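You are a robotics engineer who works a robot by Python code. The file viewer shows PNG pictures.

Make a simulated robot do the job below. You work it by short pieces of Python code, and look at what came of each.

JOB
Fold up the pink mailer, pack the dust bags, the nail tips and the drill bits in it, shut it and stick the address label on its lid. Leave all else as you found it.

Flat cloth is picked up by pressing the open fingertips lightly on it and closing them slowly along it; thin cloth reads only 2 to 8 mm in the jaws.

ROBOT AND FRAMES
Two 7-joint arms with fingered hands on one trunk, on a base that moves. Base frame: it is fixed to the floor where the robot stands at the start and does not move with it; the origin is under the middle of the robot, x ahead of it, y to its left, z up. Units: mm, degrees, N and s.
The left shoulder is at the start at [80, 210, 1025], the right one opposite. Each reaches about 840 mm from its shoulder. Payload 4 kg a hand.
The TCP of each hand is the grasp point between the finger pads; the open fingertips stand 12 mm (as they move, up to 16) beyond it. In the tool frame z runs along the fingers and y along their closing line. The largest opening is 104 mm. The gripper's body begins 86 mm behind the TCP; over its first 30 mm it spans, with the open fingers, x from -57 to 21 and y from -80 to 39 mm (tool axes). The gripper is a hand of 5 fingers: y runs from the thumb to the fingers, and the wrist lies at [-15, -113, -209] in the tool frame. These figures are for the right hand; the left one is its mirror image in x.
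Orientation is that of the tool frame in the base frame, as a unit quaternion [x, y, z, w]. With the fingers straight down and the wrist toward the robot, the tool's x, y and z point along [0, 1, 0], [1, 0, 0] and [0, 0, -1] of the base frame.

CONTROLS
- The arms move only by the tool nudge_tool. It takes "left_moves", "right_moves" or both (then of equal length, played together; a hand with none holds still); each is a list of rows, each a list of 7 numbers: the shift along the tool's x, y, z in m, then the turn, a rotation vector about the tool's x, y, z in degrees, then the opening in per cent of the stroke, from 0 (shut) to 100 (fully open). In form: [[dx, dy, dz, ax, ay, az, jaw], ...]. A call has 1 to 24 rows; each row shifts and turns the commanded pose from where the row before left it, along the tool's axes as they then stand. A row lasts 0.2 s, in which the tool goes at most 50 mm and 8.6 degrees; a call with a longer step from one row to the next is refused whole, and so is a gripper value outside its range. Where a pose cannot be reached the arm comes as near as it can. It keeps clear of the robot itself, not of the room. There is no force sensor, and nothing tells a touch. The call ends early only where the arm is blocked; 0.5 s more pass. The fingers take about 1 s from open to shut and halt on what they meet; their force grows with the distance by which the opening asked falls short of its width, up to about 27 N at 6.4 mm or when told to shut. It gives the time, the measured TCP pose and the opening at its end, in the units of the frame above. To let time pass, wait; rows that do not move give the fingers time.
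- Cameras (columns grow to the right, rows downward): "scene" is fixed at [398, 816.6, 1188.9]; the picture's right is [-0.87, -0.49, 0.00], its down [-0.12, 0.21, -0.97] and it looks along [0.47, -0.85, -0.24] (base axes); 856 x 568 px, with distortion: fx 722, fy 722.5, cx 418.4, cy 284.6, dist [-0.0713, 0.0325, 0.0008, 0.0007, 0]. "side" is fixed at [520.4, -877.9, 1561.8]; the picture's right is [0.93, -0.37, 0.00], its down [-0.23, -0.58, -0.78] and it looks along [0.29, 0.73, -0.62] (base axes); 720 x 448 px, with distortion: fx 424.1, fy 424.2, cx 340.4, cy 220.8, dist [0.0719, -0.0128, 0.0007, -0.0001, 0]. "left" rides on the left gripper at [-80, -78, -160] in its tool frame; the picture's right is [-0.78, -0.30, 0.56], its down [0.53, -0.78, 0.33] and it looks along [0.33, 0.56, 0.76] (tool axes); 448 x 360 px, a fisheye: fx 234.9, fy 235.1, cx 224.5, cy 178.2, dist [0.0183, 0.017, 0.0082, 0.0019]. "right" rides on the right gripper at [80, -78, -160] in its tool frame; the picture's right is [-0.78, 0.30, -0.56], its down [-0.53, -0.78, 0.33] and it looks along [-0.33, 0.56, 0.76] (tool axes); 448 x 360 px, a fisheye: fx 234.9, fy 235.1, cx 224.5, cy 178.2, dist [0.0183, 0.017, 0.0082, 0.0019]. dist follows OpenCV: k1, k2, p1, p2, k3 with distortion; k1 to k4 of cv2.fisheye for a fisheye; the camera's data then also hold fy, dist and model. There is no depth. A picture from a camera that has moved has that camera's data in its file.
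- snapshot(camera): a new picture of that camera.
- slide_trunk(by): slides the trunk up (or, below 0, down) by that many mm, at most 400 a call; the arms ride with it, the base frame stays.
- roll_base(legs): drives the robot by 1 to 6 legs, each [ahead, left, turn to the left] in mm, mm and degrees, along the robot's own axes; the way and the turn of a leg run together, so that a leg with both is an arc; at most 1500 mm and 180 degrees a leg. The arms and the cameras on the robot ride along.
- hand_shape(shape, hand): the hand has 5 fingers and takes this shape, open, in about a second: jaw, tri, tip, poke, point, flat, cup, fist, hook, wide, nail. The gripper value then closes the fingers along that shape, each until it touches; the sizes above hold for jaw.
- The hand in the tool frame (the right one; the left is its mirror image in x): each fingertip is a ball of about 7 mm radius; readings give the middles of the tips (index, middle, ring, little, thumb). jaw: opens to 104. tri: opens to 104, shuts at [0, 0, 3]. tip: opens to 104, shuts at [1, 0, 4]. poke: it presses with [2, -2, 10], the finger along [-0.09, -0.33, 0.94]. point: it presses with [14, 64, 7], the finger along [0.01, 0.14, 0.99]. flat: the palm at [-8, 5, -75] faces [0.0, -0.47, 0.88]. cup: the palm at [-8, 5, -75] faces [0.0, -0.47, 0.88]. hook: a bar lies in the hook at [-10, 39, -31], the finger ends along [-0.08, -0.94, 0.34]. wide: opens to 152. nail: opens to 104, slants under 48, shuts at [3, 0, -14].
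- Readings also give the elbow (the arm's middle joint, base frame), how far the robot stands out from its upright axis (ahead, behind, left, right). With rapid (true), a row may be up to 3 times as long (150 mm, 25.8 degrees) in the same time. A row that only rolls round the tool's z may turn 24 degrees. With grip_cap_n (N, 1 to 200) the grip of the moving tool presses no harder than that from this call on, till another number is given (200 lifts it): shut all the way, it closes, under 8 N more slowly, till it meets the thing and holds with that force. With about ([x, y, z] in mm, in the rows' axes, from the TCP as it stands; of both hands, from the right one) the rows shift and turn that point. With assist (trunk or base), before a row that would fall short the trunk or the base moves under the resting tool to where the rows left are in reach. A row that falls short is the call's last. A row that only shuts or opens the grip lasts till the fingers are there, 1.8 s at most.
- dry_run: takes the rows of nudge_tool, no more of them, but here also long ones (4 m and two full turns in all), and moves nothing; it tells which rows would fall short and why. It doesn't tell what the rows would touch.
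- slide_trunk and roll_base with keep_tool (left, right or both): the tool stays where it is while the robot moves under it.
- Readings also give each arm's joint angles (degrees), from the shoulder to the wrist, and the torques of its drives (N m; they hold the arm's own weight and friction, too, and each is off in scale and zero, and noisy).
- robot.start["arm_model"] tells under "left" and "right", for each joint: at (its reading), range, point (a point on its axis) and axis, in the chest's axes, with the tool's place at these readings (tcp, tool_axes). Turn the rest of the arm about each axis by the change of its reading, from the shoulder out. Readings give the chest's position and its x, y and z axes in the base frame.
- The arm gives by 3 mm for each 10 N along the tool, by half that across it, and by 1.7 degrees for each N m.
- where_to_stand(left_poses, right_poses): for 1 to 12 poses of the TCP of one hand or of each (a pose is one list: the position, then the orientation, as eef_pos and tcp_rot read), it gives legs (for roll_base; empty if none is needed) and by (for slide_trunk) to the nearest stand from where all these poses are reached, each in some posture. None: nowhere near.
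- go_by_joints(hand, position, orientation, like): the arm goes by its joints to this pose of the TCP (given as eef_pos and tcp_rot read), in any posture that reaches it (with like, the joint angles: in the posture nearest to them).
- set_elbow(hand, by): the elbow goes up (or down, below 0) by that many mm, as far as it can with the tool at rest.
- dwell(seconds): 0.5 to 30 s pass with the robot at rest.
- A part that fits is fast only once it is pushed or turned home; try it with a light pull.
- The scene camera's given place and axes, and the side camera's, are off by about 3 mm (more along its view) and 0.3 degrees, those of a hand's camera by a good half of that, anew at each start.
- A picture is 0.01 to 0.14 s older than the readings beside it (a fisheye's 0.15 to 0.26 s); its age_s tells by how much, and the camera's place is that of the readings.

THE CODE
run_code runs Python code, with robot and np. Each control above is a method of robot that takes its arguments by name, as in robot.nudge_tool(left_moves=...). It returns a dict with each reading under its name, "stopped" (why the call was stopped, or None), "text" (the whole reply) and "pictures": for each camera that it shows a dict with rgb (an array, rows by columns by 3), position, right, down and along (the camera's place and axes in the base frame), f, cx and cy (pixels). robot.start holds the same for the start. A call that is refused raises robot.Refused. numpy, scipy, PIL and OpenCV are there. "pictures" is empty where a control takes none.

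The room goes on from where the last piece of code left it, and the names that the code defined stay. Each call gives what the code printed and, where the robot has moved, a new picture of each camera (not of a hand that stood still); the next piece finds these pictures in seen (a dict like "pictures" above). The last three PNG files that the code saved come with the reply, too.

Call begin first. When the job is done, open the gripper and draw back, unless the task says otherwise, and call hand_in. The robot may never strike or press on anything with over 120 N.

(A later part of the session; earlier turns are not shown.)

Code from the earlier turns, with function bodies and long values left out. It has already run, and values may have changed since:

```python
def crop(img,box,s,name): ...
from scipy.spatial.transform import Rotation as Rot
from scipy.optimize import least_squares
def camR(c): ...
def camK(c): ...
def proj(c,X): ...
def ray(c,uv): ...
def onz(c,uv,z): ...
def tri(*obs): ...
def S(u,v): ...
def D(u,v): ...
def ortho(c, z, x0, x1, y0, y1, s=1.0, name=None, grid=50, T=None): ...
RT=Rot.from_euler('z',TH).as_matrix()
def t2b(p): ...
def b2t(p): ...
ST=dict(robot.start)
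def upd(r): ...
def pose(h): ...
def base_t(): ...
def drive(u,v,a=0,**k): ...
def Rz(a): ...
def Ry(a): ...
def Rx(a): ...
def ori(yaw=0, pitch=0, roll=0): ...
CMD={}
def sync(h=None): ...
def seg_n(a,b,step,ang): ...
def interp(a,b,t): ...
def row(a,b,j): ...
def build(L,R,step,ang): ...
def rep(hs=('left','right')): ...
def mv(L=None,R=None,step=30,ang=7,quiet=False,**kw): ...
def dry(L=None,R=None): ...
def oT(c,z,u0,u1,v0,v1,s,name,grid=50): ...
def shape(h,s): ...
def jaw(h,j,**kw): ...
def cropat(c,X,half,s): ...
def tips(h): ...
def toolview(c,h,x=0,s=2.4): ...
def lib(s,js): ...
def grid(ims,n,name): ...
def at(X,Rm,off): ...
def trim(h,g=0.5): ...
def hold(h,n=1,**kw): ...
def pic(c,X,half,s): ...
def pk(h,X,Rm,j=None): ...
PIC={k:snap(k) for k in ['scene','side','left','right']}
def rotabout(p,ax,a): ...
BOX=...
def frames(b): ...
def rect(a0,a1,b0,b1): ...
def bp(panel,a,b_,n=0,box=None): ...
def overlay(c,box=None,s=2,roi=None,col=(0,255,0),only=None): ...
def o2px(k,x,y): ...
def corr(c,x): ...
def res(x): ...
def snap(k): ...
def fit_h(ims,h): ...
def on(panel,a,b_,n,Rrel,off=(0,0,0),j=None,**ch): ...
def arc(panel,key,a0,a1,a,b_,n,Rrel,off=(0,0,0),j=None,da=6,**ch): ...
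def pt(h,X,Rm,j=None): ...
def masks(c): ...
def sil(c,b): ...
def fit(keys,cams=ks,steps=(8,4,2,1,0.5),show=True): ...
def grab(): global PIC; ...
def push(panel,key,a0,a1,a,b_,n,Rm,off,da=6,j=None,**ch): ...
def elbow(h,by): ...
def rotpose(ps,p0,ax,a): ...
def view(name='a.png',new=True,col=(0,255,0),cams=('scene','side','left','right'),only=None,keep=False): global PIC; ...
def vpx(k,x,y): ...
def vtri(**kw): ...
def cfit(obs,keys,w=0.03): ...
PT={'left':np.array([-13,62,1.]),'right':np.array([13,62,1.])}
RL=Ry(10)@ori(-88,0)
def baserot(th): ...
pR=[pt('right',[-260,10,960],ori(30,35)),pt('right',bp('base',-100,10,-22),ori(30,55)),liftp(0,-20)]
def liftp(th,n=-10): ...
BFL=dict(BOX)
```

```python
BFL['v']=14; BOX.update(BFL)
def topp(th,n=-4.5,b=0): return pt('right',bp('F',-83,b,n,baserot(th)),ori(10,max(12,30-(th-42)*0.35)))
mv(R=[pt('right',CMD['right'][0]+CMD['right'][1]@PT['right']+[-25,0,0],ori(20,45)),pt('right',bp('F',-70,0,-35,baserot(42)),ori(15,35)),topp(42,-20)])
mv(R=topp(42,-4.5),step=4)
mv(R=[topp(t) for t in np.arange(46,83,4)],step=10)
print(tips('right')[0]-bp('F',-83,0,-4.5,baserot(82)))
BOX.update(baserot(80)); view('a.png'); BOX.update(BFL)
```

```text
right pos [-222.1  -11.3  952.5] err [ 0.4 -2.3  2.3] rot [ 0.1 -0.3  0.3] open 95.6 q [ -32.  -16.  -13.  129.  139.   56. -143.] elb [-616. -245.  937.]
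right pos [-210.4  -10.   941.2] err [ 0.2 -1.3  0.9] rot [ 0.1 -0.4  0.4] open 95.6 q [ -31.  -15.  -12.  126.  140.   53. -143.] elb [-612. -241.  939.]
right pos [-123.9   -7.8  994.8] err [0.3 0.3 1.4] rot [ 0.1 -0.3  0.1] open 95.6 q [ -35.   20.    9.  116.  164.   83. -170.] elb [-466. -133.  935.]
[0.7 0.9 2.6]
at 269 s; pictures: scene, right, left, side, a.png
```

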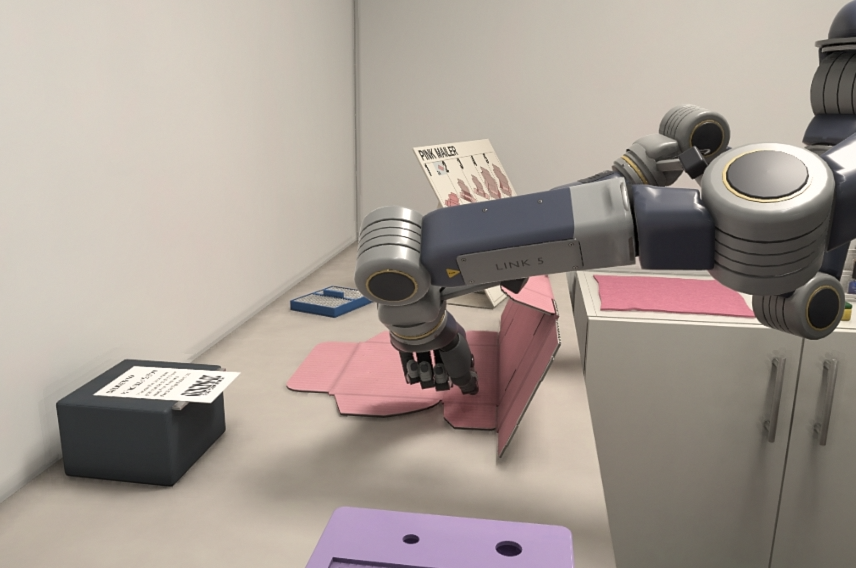

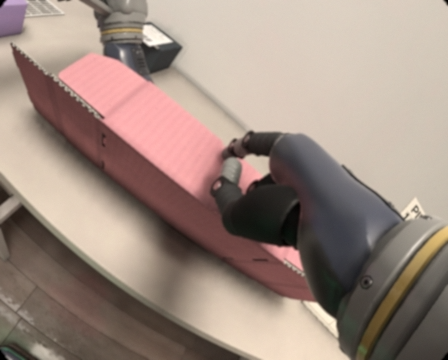

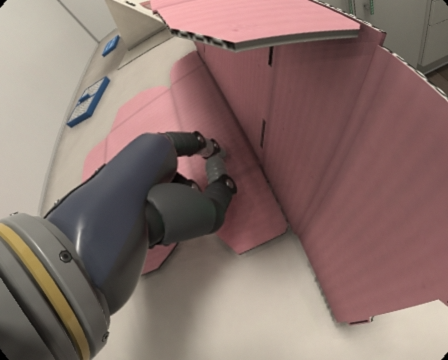

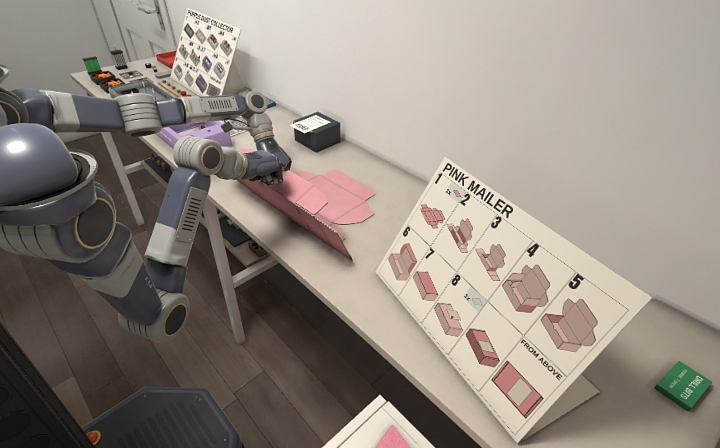

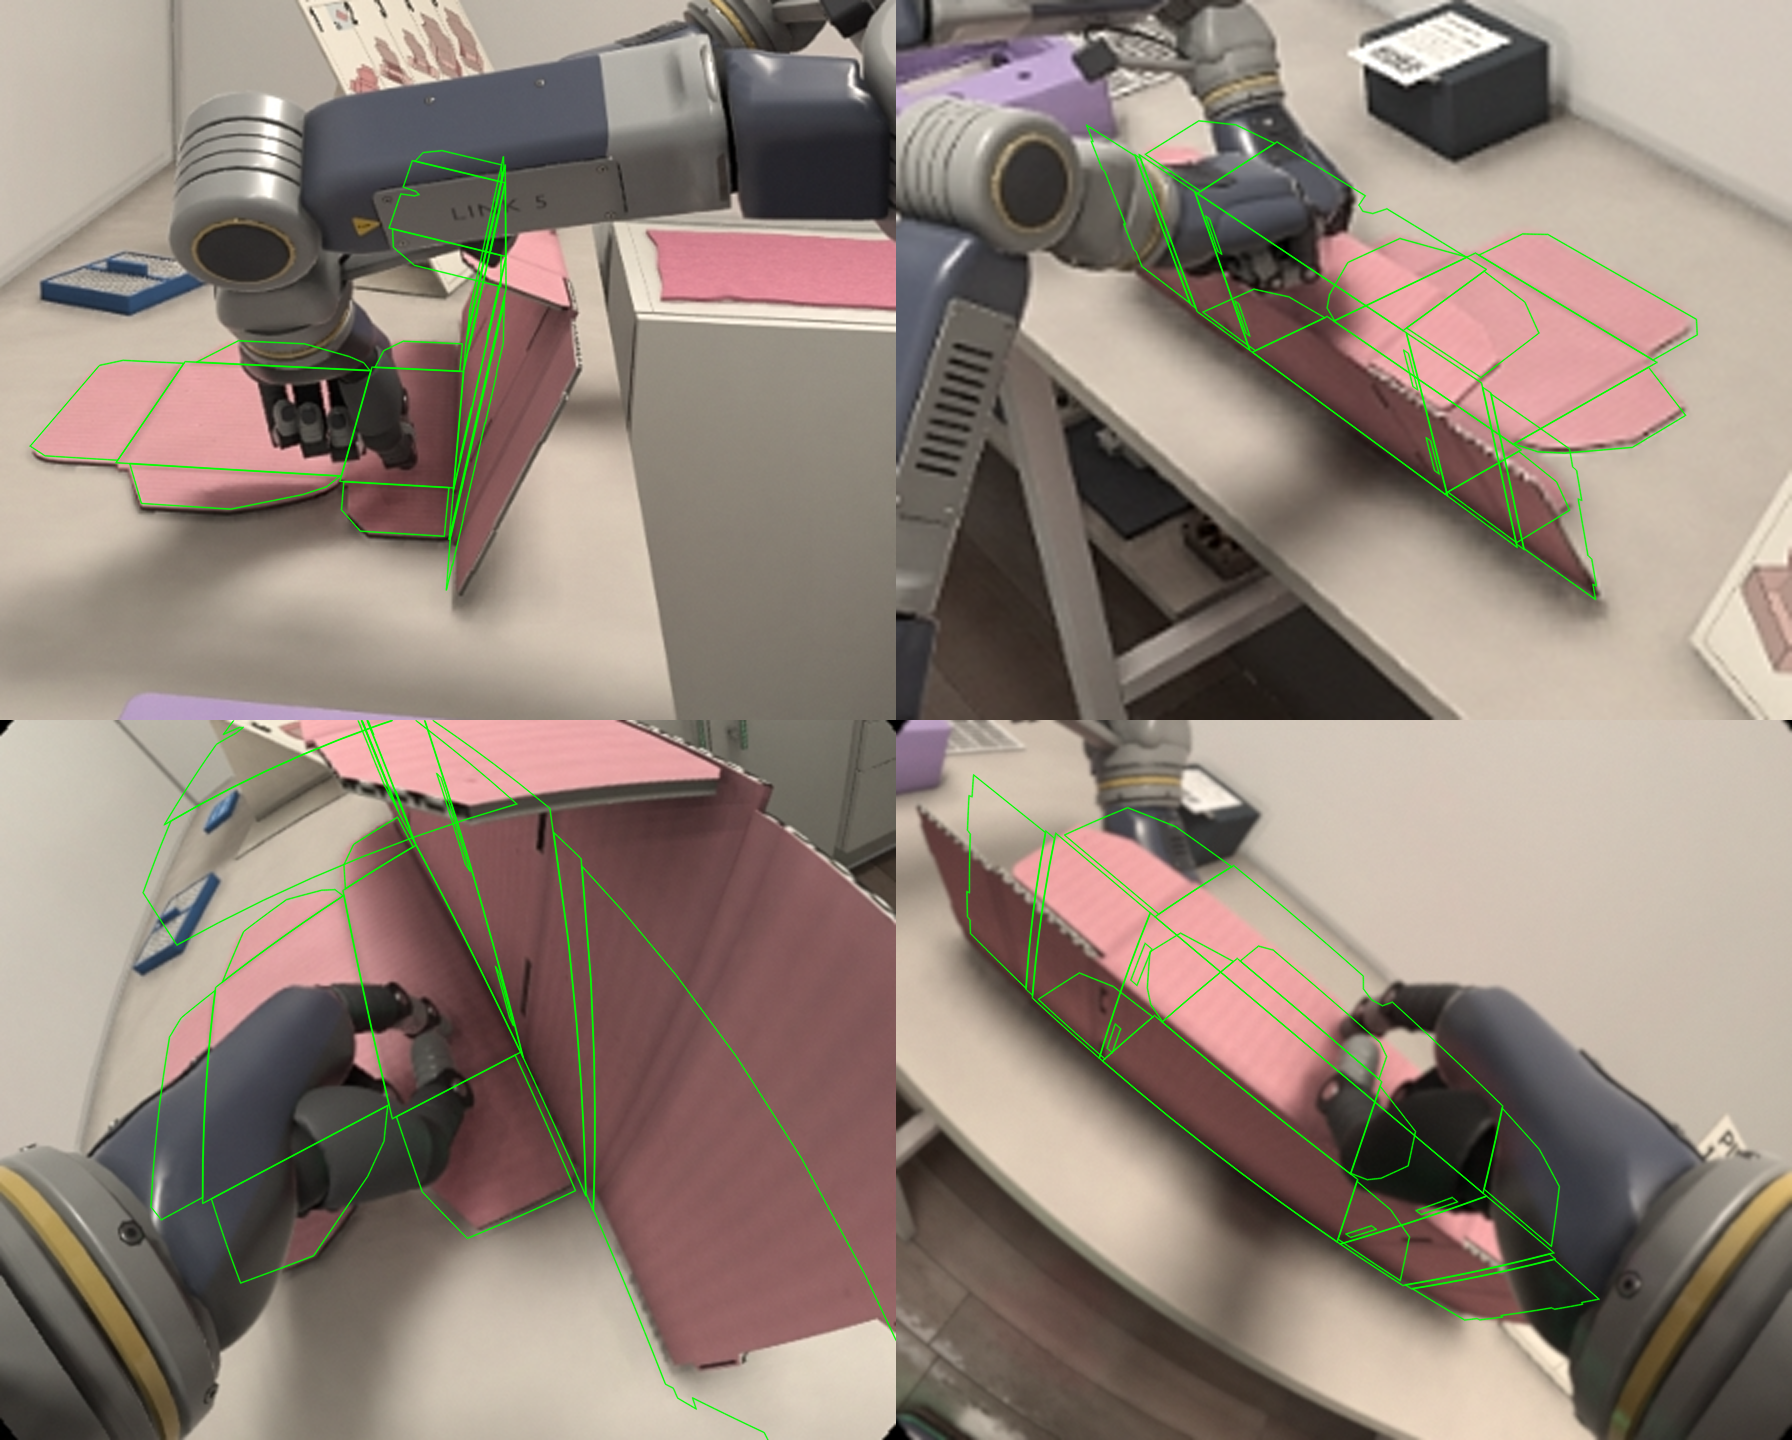

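```python
mv(R=[topp(t) for t in np.arange(76,41,-7)]+[topp(42,-30)],step=15)
mv(R=(CMD['right'][0]+[-30,0,10],None),quiet=True)
AM=robot.start['arm_model']
def chest():
    A=np.array(ST['chest axes']); u,s,vt=np.linalg.svd(A); A=(u@vt).T
    return b2t(ST['chest position']),RT.T@A
def fk(h,q,ch=None):
    m=AM[h]; M=np.eye(4); cp,cR=ch or chest(); M[:3,:3]=cR; M[:3,3]=cp; J=[]
    for p,ax,q0,qi in zip(m['point'],m['axis'],m['at'],q):
        J.append((M@np.r_[p,1])[:3]); ax=np.array(ax)/np.linalg.norm(ax); M=M@rotabout(p,ax,qi-q0)
    T=np.array(m['tool_axes']); u,s,vt=np.linalg.svd(T); T=(u@vt).T
    return (M@np.r_[m['tcp'],1])[:3],M[:3,:3]@T,np.array(J)
def ik(h,ps,q0,ch=None,w=0.05,elb=None):
    lo,hi=np.array(AM[h]['range']).T; q0=np.clip(q0,lo+.5,hi-.5)
    def res(q):
        p,Rm,J=fk(h,q,ch); out=np.r_[p-ps[0],np.degrees(Rot.from_matrix(Rm@ps[1].T).as_rotvec())*3,(q-q0)*w]
        return out if elb is None else np.r_[out,(J[3][2]-elb)*0.05]
    s=least_squares(res,q0,bounds=(lo,hi)); return s.x,np.linalg.norm(s.fun[:6])
for h in('left','right'): p,Rm,J=fk(h,ST[h+'_joint angles']); print(p-pose(h)[0],J[3]-b2t(ST[h+'_elbow']),J[5]-(p+Rm@np.array([15 if h=='left' else -15,-113,-209])))
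def vblock(th,intf=6,back=0,j=21):
    b=baserot(th); t=np.array([-52,0,-10.7]); f=np.array([-80+intf,0,19]); y=(f-t)/np.linalg.norm(f-t); z=np.array([y[2],0,-y[0]]); x=np.cross(y,z)
    Rr=np.c_[x,y,z]; M=frames(b)['base']; c=(t+f)/2-z*(3.3+back)+np.array([0,8,0])
    return ((M@np.r_[c,1])[:3],M[:3,:3]@Rr,j)
q=np.array([50,50,-85,110,100,-50,-30.])
for th in(42,60,80,100,127):
    q,e=ik('right',vblock(th),q,elb=1080); print(th,q.round(),round(e,1),fk('right',q)[2][[3,5]].round())
```

```text
right pos [-229.9   -9.8  958.5] err [ 0.2 -0.7  1.8] rot [-0.   0.   0.2] open 0.2 q [ -45.  -15.   -4.  130.  138.   60. -140.] elb [-602. -259.  942.]
[-2.  -1.   1.5] [-4.2 -0.4 -0.9] [0.1 0.5 0.2]
[-2.3 -1.1  0.8] [-5.7 -2.3 -2.7] [-0.5 -0.1 -0.1]
42 [  14.   44. -127.   79.  107.  112.  -64.] 0.3 [[-330. -253. 1014.]
 [-378.    2.  864.]]
60 [  15.   58. -124.   97.  132.  106.  -68.] 0.0 [[-288. -267. 1073.]
 [-363.    3.  962.]]
80 [  20.   61. -106.  104.  154.   88.  -84.] 0.1 [[-293. -295. 1083.]
 [-311.    4. 1059.]]
100 [   6.   39.  -54.   95.  164.   76. -129.] 0.8 [[-357. -222.  984.]
 [-229.    6. 1133.]]
127 [ -25.   54.    4.   63.  164.   82. -161.] 0.2 [[-330.  -87. 1030.]
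 [ -88.    8. 1181.]]
at 273 s; pictures: scene, right, side
```

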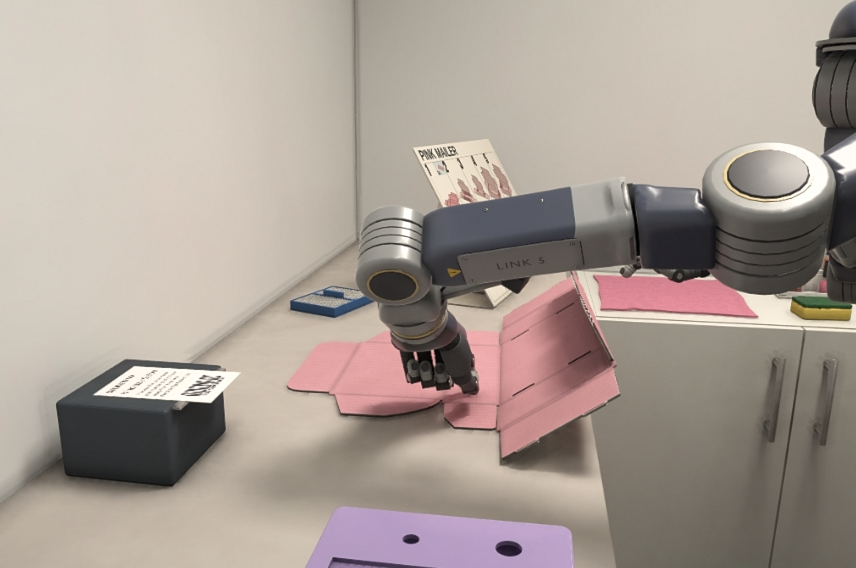

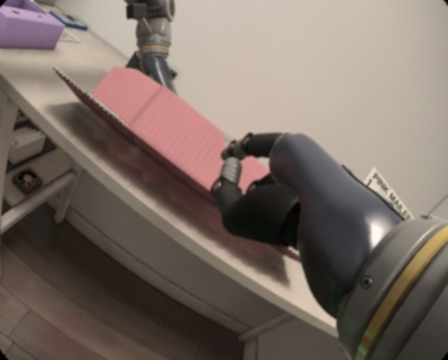

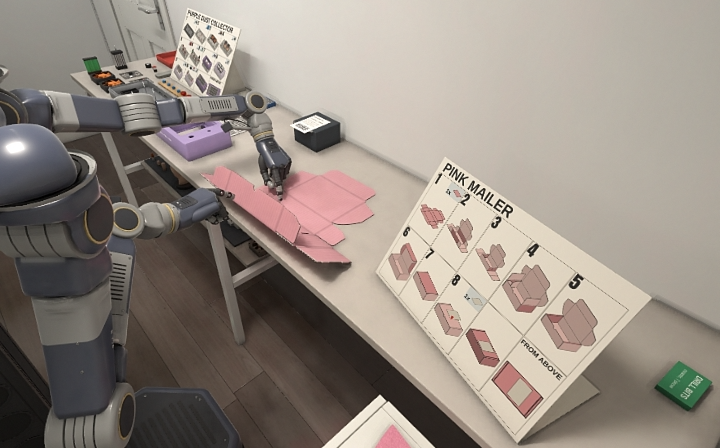

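```python
def gj(h,q,quiet=False):
    p,Rm,J=fk(h,q)
    r=upd(robot.go_by_joints(hand=h,position=[float(x) for x in t2b(p)],orientation=[float(x) for x in Rot.from_matrix(RT@Rm).as_quat()],like=[float(x) for x in q]))
    CMD[h]=(p,Rm)
    if not quiet: rep([h])
    if r.get('stopped'): sync(h); raise RuntimeError('stopped')
def jpath(h,qs,n=4):
    for a,b in zip(qs[:-1],qs[1:]):
        for t in np.linspace(0,1,n+1)[1:]:
            q=np.array(a)+(np.array(b)-np.array(a))*t; p,Rm,J=fk(h,q); print(q.round(),'tcp',p.round(),'wrist',J[5].round(),'elb',J[3].round())
q0=np.array(ST['right_joint angles'])
qa=np.array([-10,-25,-15,120,138,20,-140.]); qb=np.array([-10,-25,-15,120,-20,-25,20.])
jpath('right',[q0,qa,qb])
q=np.array([0,20,-60,110,-60,-60,70.])
for th in(35,60,80,100,127):
    q,e=ik('right',vblock(th),q); print(th,q.round(),round(e,1),fk('right',q)[2][[3,5]].round())
```

```text
[ -38.  -20.  -10.  130.  133.   54. -136.] tcp [-240.  -13.  959.] wrist [-442.  -68. 1072.] elb [-630. -268.  948.]
[ -29.  -22.  -12.  127.  134.   42. -138.] tcp [-219.  -19.  949.] wrist [-427.  -77. 1051.] elb [-648. -255.  952.]
[ -19.  -23.  -13.  124.  136.   31. -139.] tcp [-202.  -28.  940.] wrist [-414.  -89. 1030.] elb [-664. -239.  955.]
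[ -10.  -25.  -15.  120.  138.   20. -140.] tcp [-187.  -40.  933.] wrist [-404. -103. 1009.] elb [-677. -219.  959.]
[ -10.  -25.  -15.  120.   98.    9. -100.] tcp [-180.  -24.  990.] wrist [-404. -103. 1009.] elb [-677. -219.  959.]
[-10. -25. -15. 120.  59.  -2. -60.] tcp [-199.   17.  995.] wrist [-404. -103. 1009.] elb [-677. -219.  959.]
[-10. -25. -15. 120.  20. -14. -20.] tcp [-213.   27.  949.] wrist [-404. -103. 1009.] elb [-677. -219.  959.]
[-10. -25. -15. 120. -20. -25.  20.] tcp [-207.  -21.  903.] wrist [-404. -103. 1009.] elb [-677. -219.  959.]
35 [  -3.   -4.  -42.   69. -147.  -75.  137.] 0.3 [[-570. -204.  925.]
 [-376.    3.  825.]]
60 [  -0.   -6.  -43.   97. -110.  -43.  100.] 0.2 [[-580. -202.  926.]
 [-363.    3.  961.]]
80 [ -2.  12. -43. 104. -55. -54.  56.] 0.2 [[-488. -199.  926.]
 [-311.    4. 1059.]]
100 [ -6.  32. -34.  95. -22. -73.  41.] 0.1 [[-389. -182.  961.]
 [-229.    5. 1134.]]
127 [-12.  55. -22.  63.   1. -83.  30.] 0.1 [[-303. -146. 1038.]
 [ -88.    8. 1181.]]
at 273 s; pictures: none, as the robot has not moved
```

```python
shape('right','fist')
qa=np.array([-5,-56,-15,125,138,25,-140.]); qb=np.array([-5,-56,-15,125,-40,-25,40.])
jpath('right',[q0,qa,qb])
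```

```text
right fist 0.2 [[4.5, -5.4, -53.9], [-9.6, -8.7, -52.6], [-25.3, -9.4, -60.4], [-37.1, -11.3, -59.4], [20.9, 20.4, -20.2]]
[ -37.  -28.  -10.  132.  133.   55. -136.] tcp [-267.  -47.  922.] wrist [-458.  -85. 1060.] elb [-660. -288.  967.]
[ -26.  -37.  -12.  130.  134.   45. -138.] tcp [-287.  -79.  877.] wrist [-468. -107. 1031.] elb [-711. -281.  996.]
[ -16.  -47.  -13.  127.  136.   35. -139.] tcp [-321. -100.  839.] wrist [-489. -124. 1007.] elb [-757. -257. 1031.]
[  -5.  -56.  -15.  125.  138.   25. -140.] tcp [-363. -106.  810.] wrist [-518. -131.  989.] elb [-794. -218. 1071.]
[ -5. -56. -15. 125.  94.  12. -95.] tcp [-317.  -92.  868.] wrist [-518. -131.  989.] elb [-794. -218. 1071.]
[ -5. -56. -15. 125.  49.   0. -50.] tcp [-325.  -42.  881.] wrist [-518. -131.  989.] elb [-794. -218. 1071.]
[ -5. -56. -15. 125.   4. -12.  -5.] tcp [-357.  -37.  841.] wrist [-518. -131.  989.] elb [-794. -218. 1071.]
[ -5. -56. -15. 125. -40. -25.  40.] tcp [-365. -102.  809.] wrist [-518. -131.  989.] elb [-794. -218. 1071.]
at 274 s; pictures: scene, left, side
```

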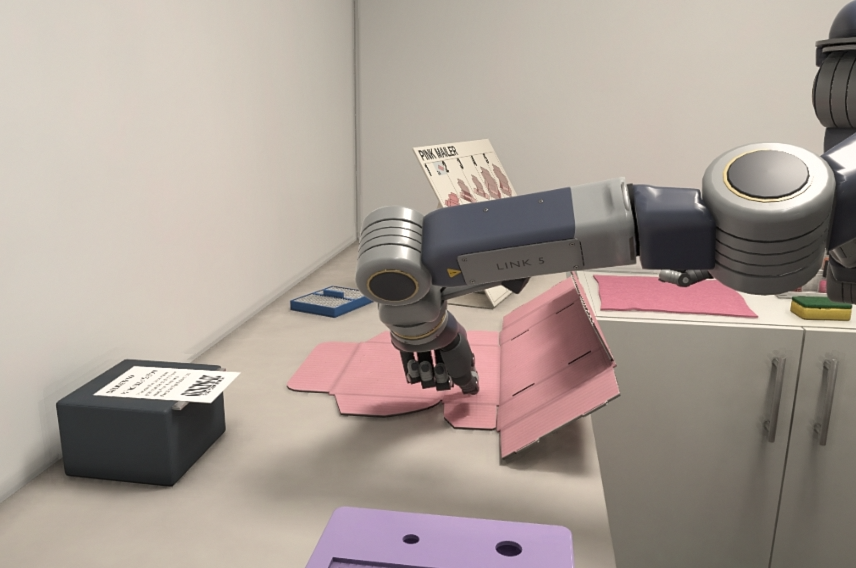

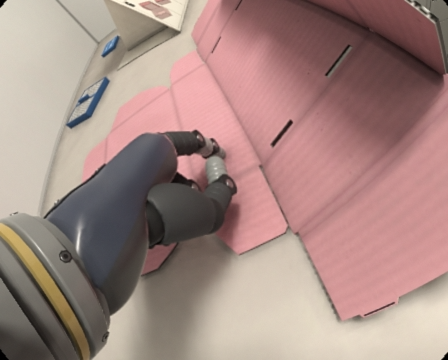

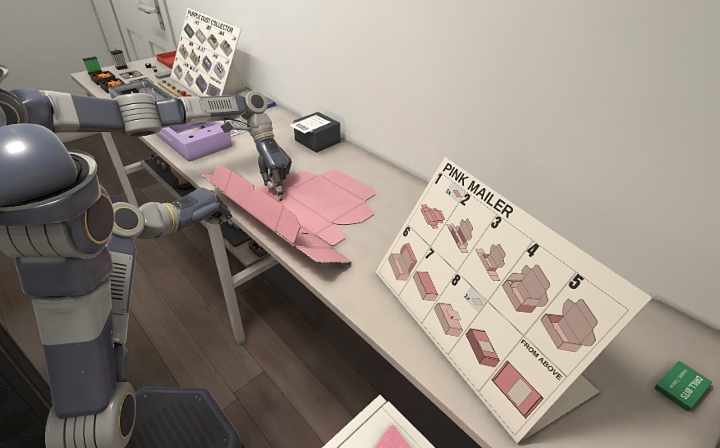

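```python
gj('right',[-10,-50,-15,126,137,30,-140.]); gj('right',[-10,-50,-15,126,-40,-28,40.])
shape('right','jaw')
grab(); BOX.update(baserot(36))
best=None
for th in range(28,46):
    b=baserot(th); c=sum(float(((lambda m:m[1]-m[0])(masks(PIC[k]))*(sil(PIC[k],b)>0)).sum()) for k in('scene','side'))
    if best is None or c<best[0]: best=(c,th)
print(best); BOX.update(BFL); T0=best[1]
BOX.update(baserot(T0)); view(new=False,cams=('scene','side')); BOX.update(BFL)
dry(R=[vblock(T0,back=70)]+[vblock(t) for t in(T0,50,65,80,95,110,127)]);
```

```text
right pos [-333.7  -98.5  827.1] err [ 0.1  0.4 -0.2] rot [0.1 0.1 0.1] open 0.2 q [ -15.  -50.  -14.  126.  134.   32. -134.] elb [-768. -257. 1046.]
right pos [-333.3  -87.2  830.7] err [-0.   0.5  0.4] rot [ 0.1 -0.1  0.1] open 0.2 q [ -8. -51. -15. 126. -40. -26.  39.] elb [-776. -232. 1051.]
right jaw 96.2 [[6.4, 56.0, 4.0], [-11.3, 56.3, 5.3], [-27.4, 54.2, 1.4], [-42.4, 49.2, -15.0], [1.0, -56.6, 2.3]]
(-33515.0, 32)
every row is in reach
right fingertips at the last pose, as now bent (base frame): [[852.0, 73.0, 967.0], [858.0, 58.0, 966.0], [864.0, 43.0, 970.0], [868.0, 27.0, 989.0], [744.0, 25.0, 970.0]]
at 283 s; pictures: scene, right, side, a.png
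```

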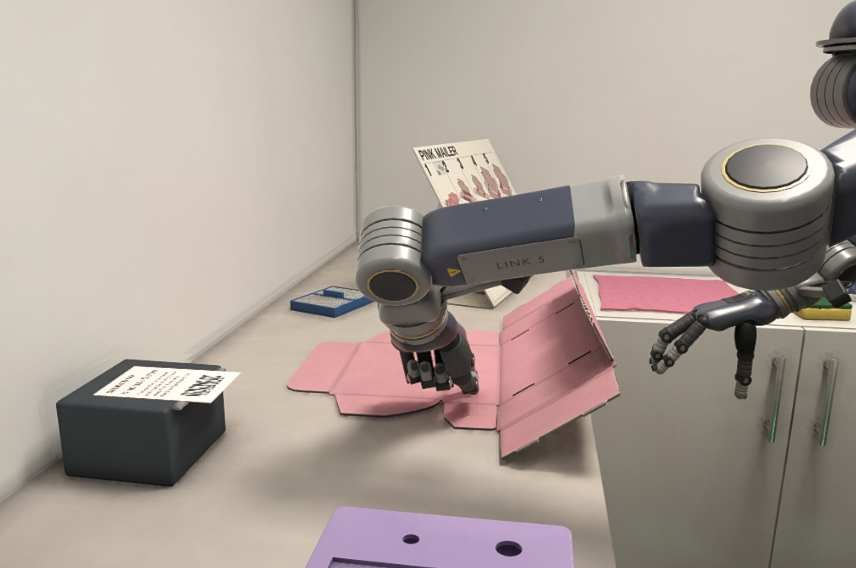

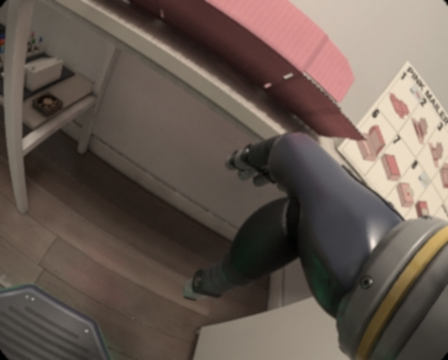

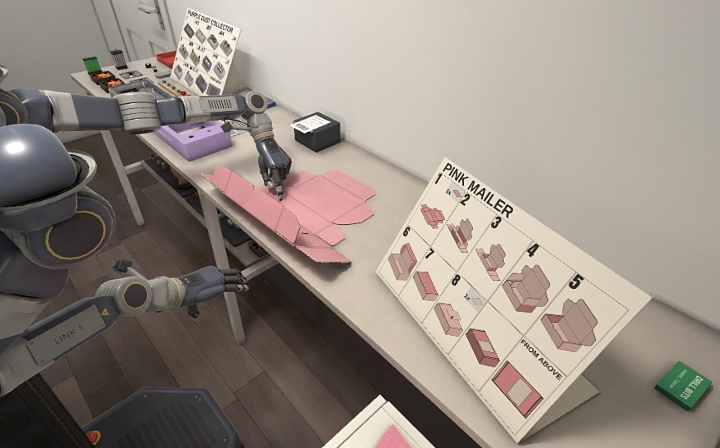

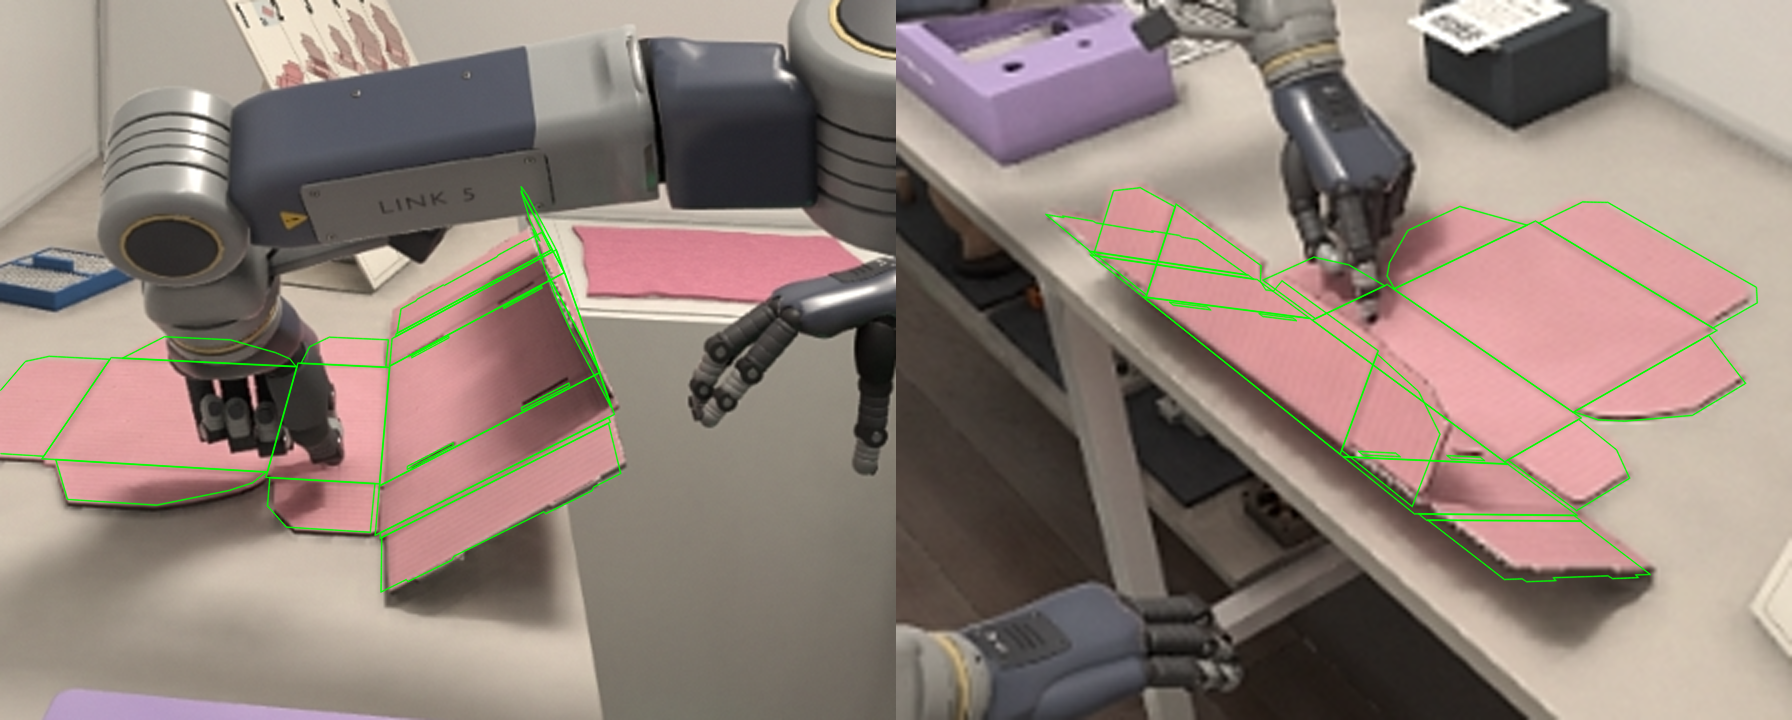

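```python
T0=33
mv(R=([-300,0,900],ori(0,55),21))
mv(R=vblock(T0,back=45))
mv(R=vblock(T0,intf=0),step=8)
mv(R=[vblock(t,intf=min(6,(t-T0)*0.3)) for t in np.arange(37,86,4)],step=12)
print(ST['right_fingertips'])
BOX.update(baserot(84)); view('a.png'); BOX.update(BFL)
```

```text
right pos [-300.8   -0.3  898.4] err [-0.8 -0.3 -1.6] rot [ 0.2 -0.2  0.2] open 23.4 q [ -20.  -34.  -37.  103. -122.  -60.  108.] elb [-697. -263.  983.]
right pos [-217.9   18.7  936.7] err [-0.4 -1.7 -0.1] rot [-0.2 -0.   0.1] open 22.7 q [ -27.   -8.  -25.   70. -146.  -83.  134.] elb [-585. -223.  929.]
right pos [-175.3   22.2  940.6] err [-0.2  1.  -0.2] rot [0.2 0.3 0.1] open 22.7 q [ -25.    1.  -23.   59. -149.  -88.  140.] elb [-542. -200.  924.]
right pos [-68.1  21.4 999.5] err [ 1.4 -1.7  0.2] rot [-0.3 -0.1 -0. ] open 22.6 q [-15.  14. -27. 104. -47. -57.  47.] elb [-479. -180.  925.]
[[5.7, 18.1, 3.5], [-10.4, 17.7, 3.8], [-27.6, 19.3, -0.6], [-42.5, 21.7, -12.9], [-0.3, -20.0, 2.8]]
at 294 s; pictures: scene, right, left, side, a.png
```

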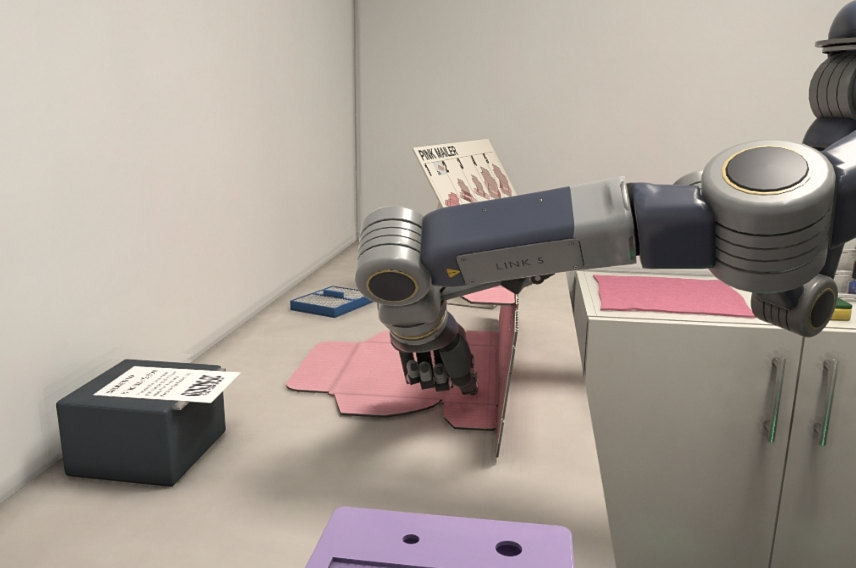

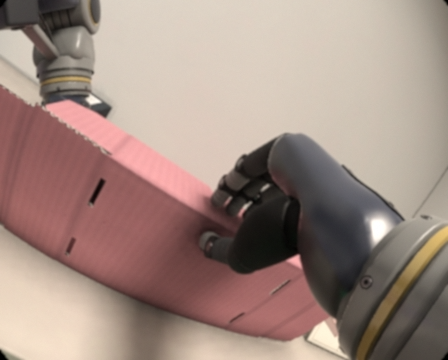

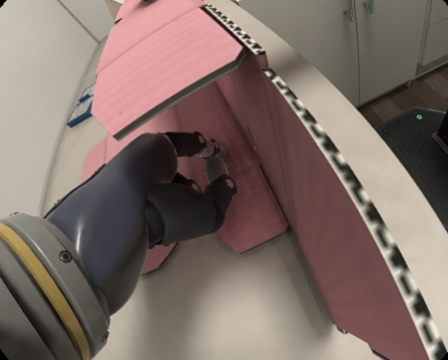

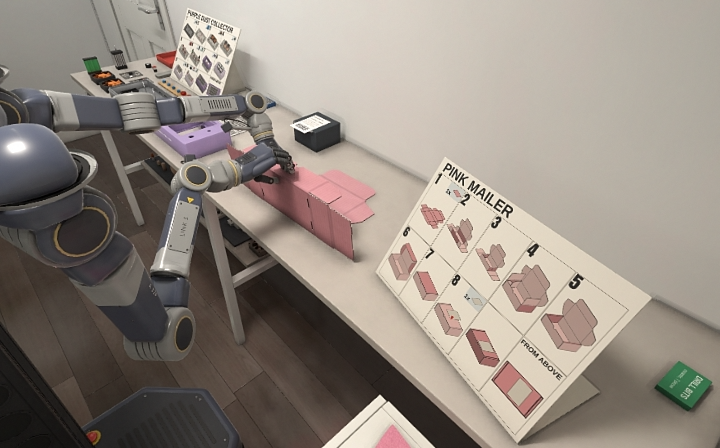

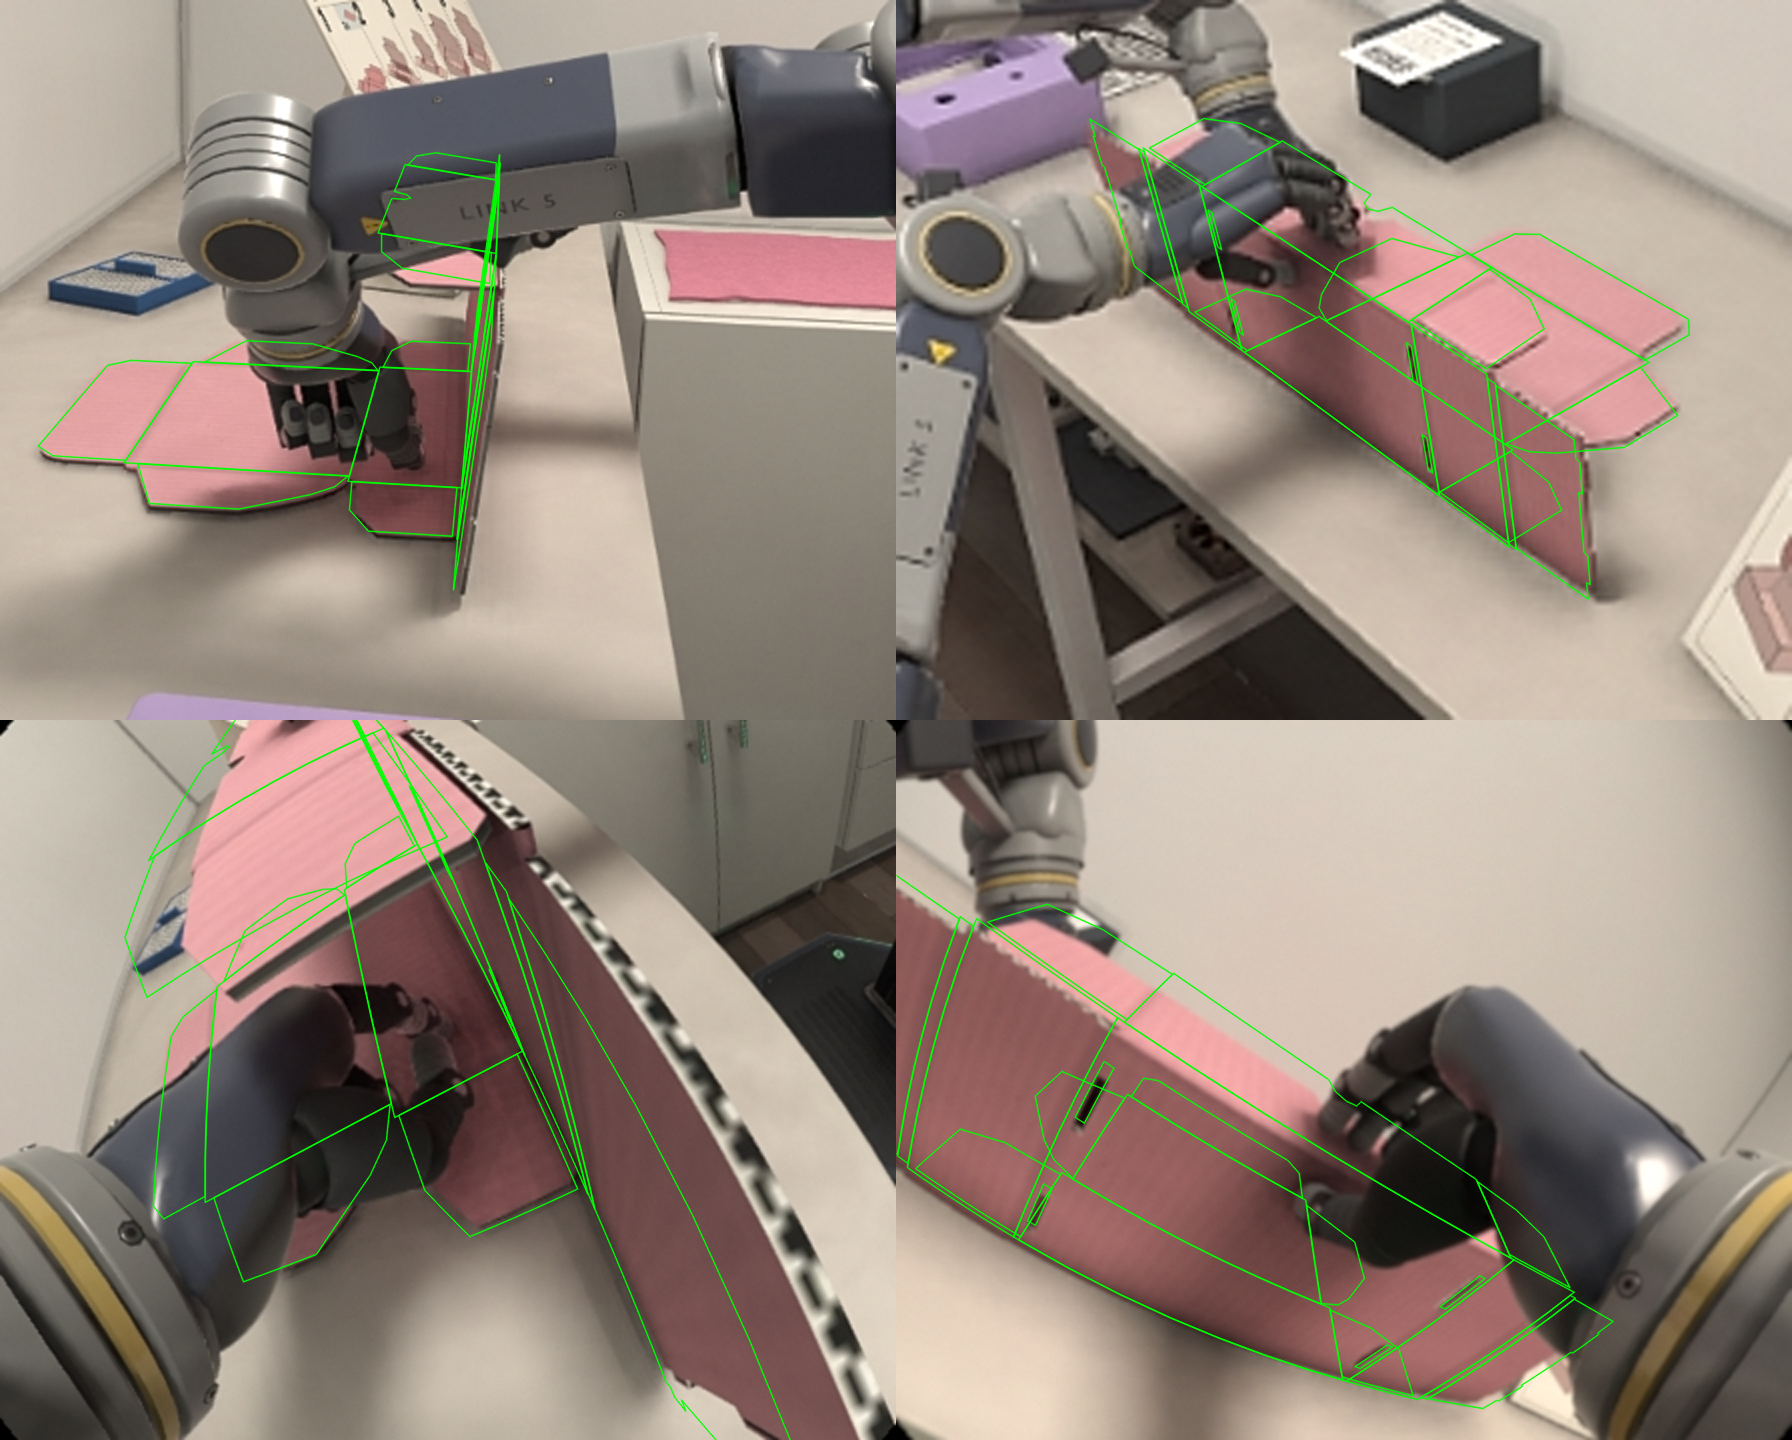

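```python
mv(R=vblock(87,intf=9),step=4,quiet=True)
RL2=Ry(4)@ori(-88,0)
mv(L=pt('left',[-28,93,882],RL),step=5,quiet=True)
view('a.png',cams=('scene','left'),col=None)
mv(L=[pt('left',[-22,150,888],RL),pt('left',[-20,215,900],RL2),pt('left',[-20,235,1030],RL2),pt('left',[-40,300,1060],ori(-70,0))],step=20)
BOX.update(baserot(87)); view('b.png'); BOX.update(BFL)
```

```text
left pos [ -48.6  363.7 1057.8] err [ 0.4  1.  -3.2] rot [-0.  -0.1  0. ] open 96.1 q [ 49.  82. -61.  51. 100. -94. -68.] elb [-363.  470. 1174.]
at 302 s; pictures: scene, right, left, side, a.png, b.png
```

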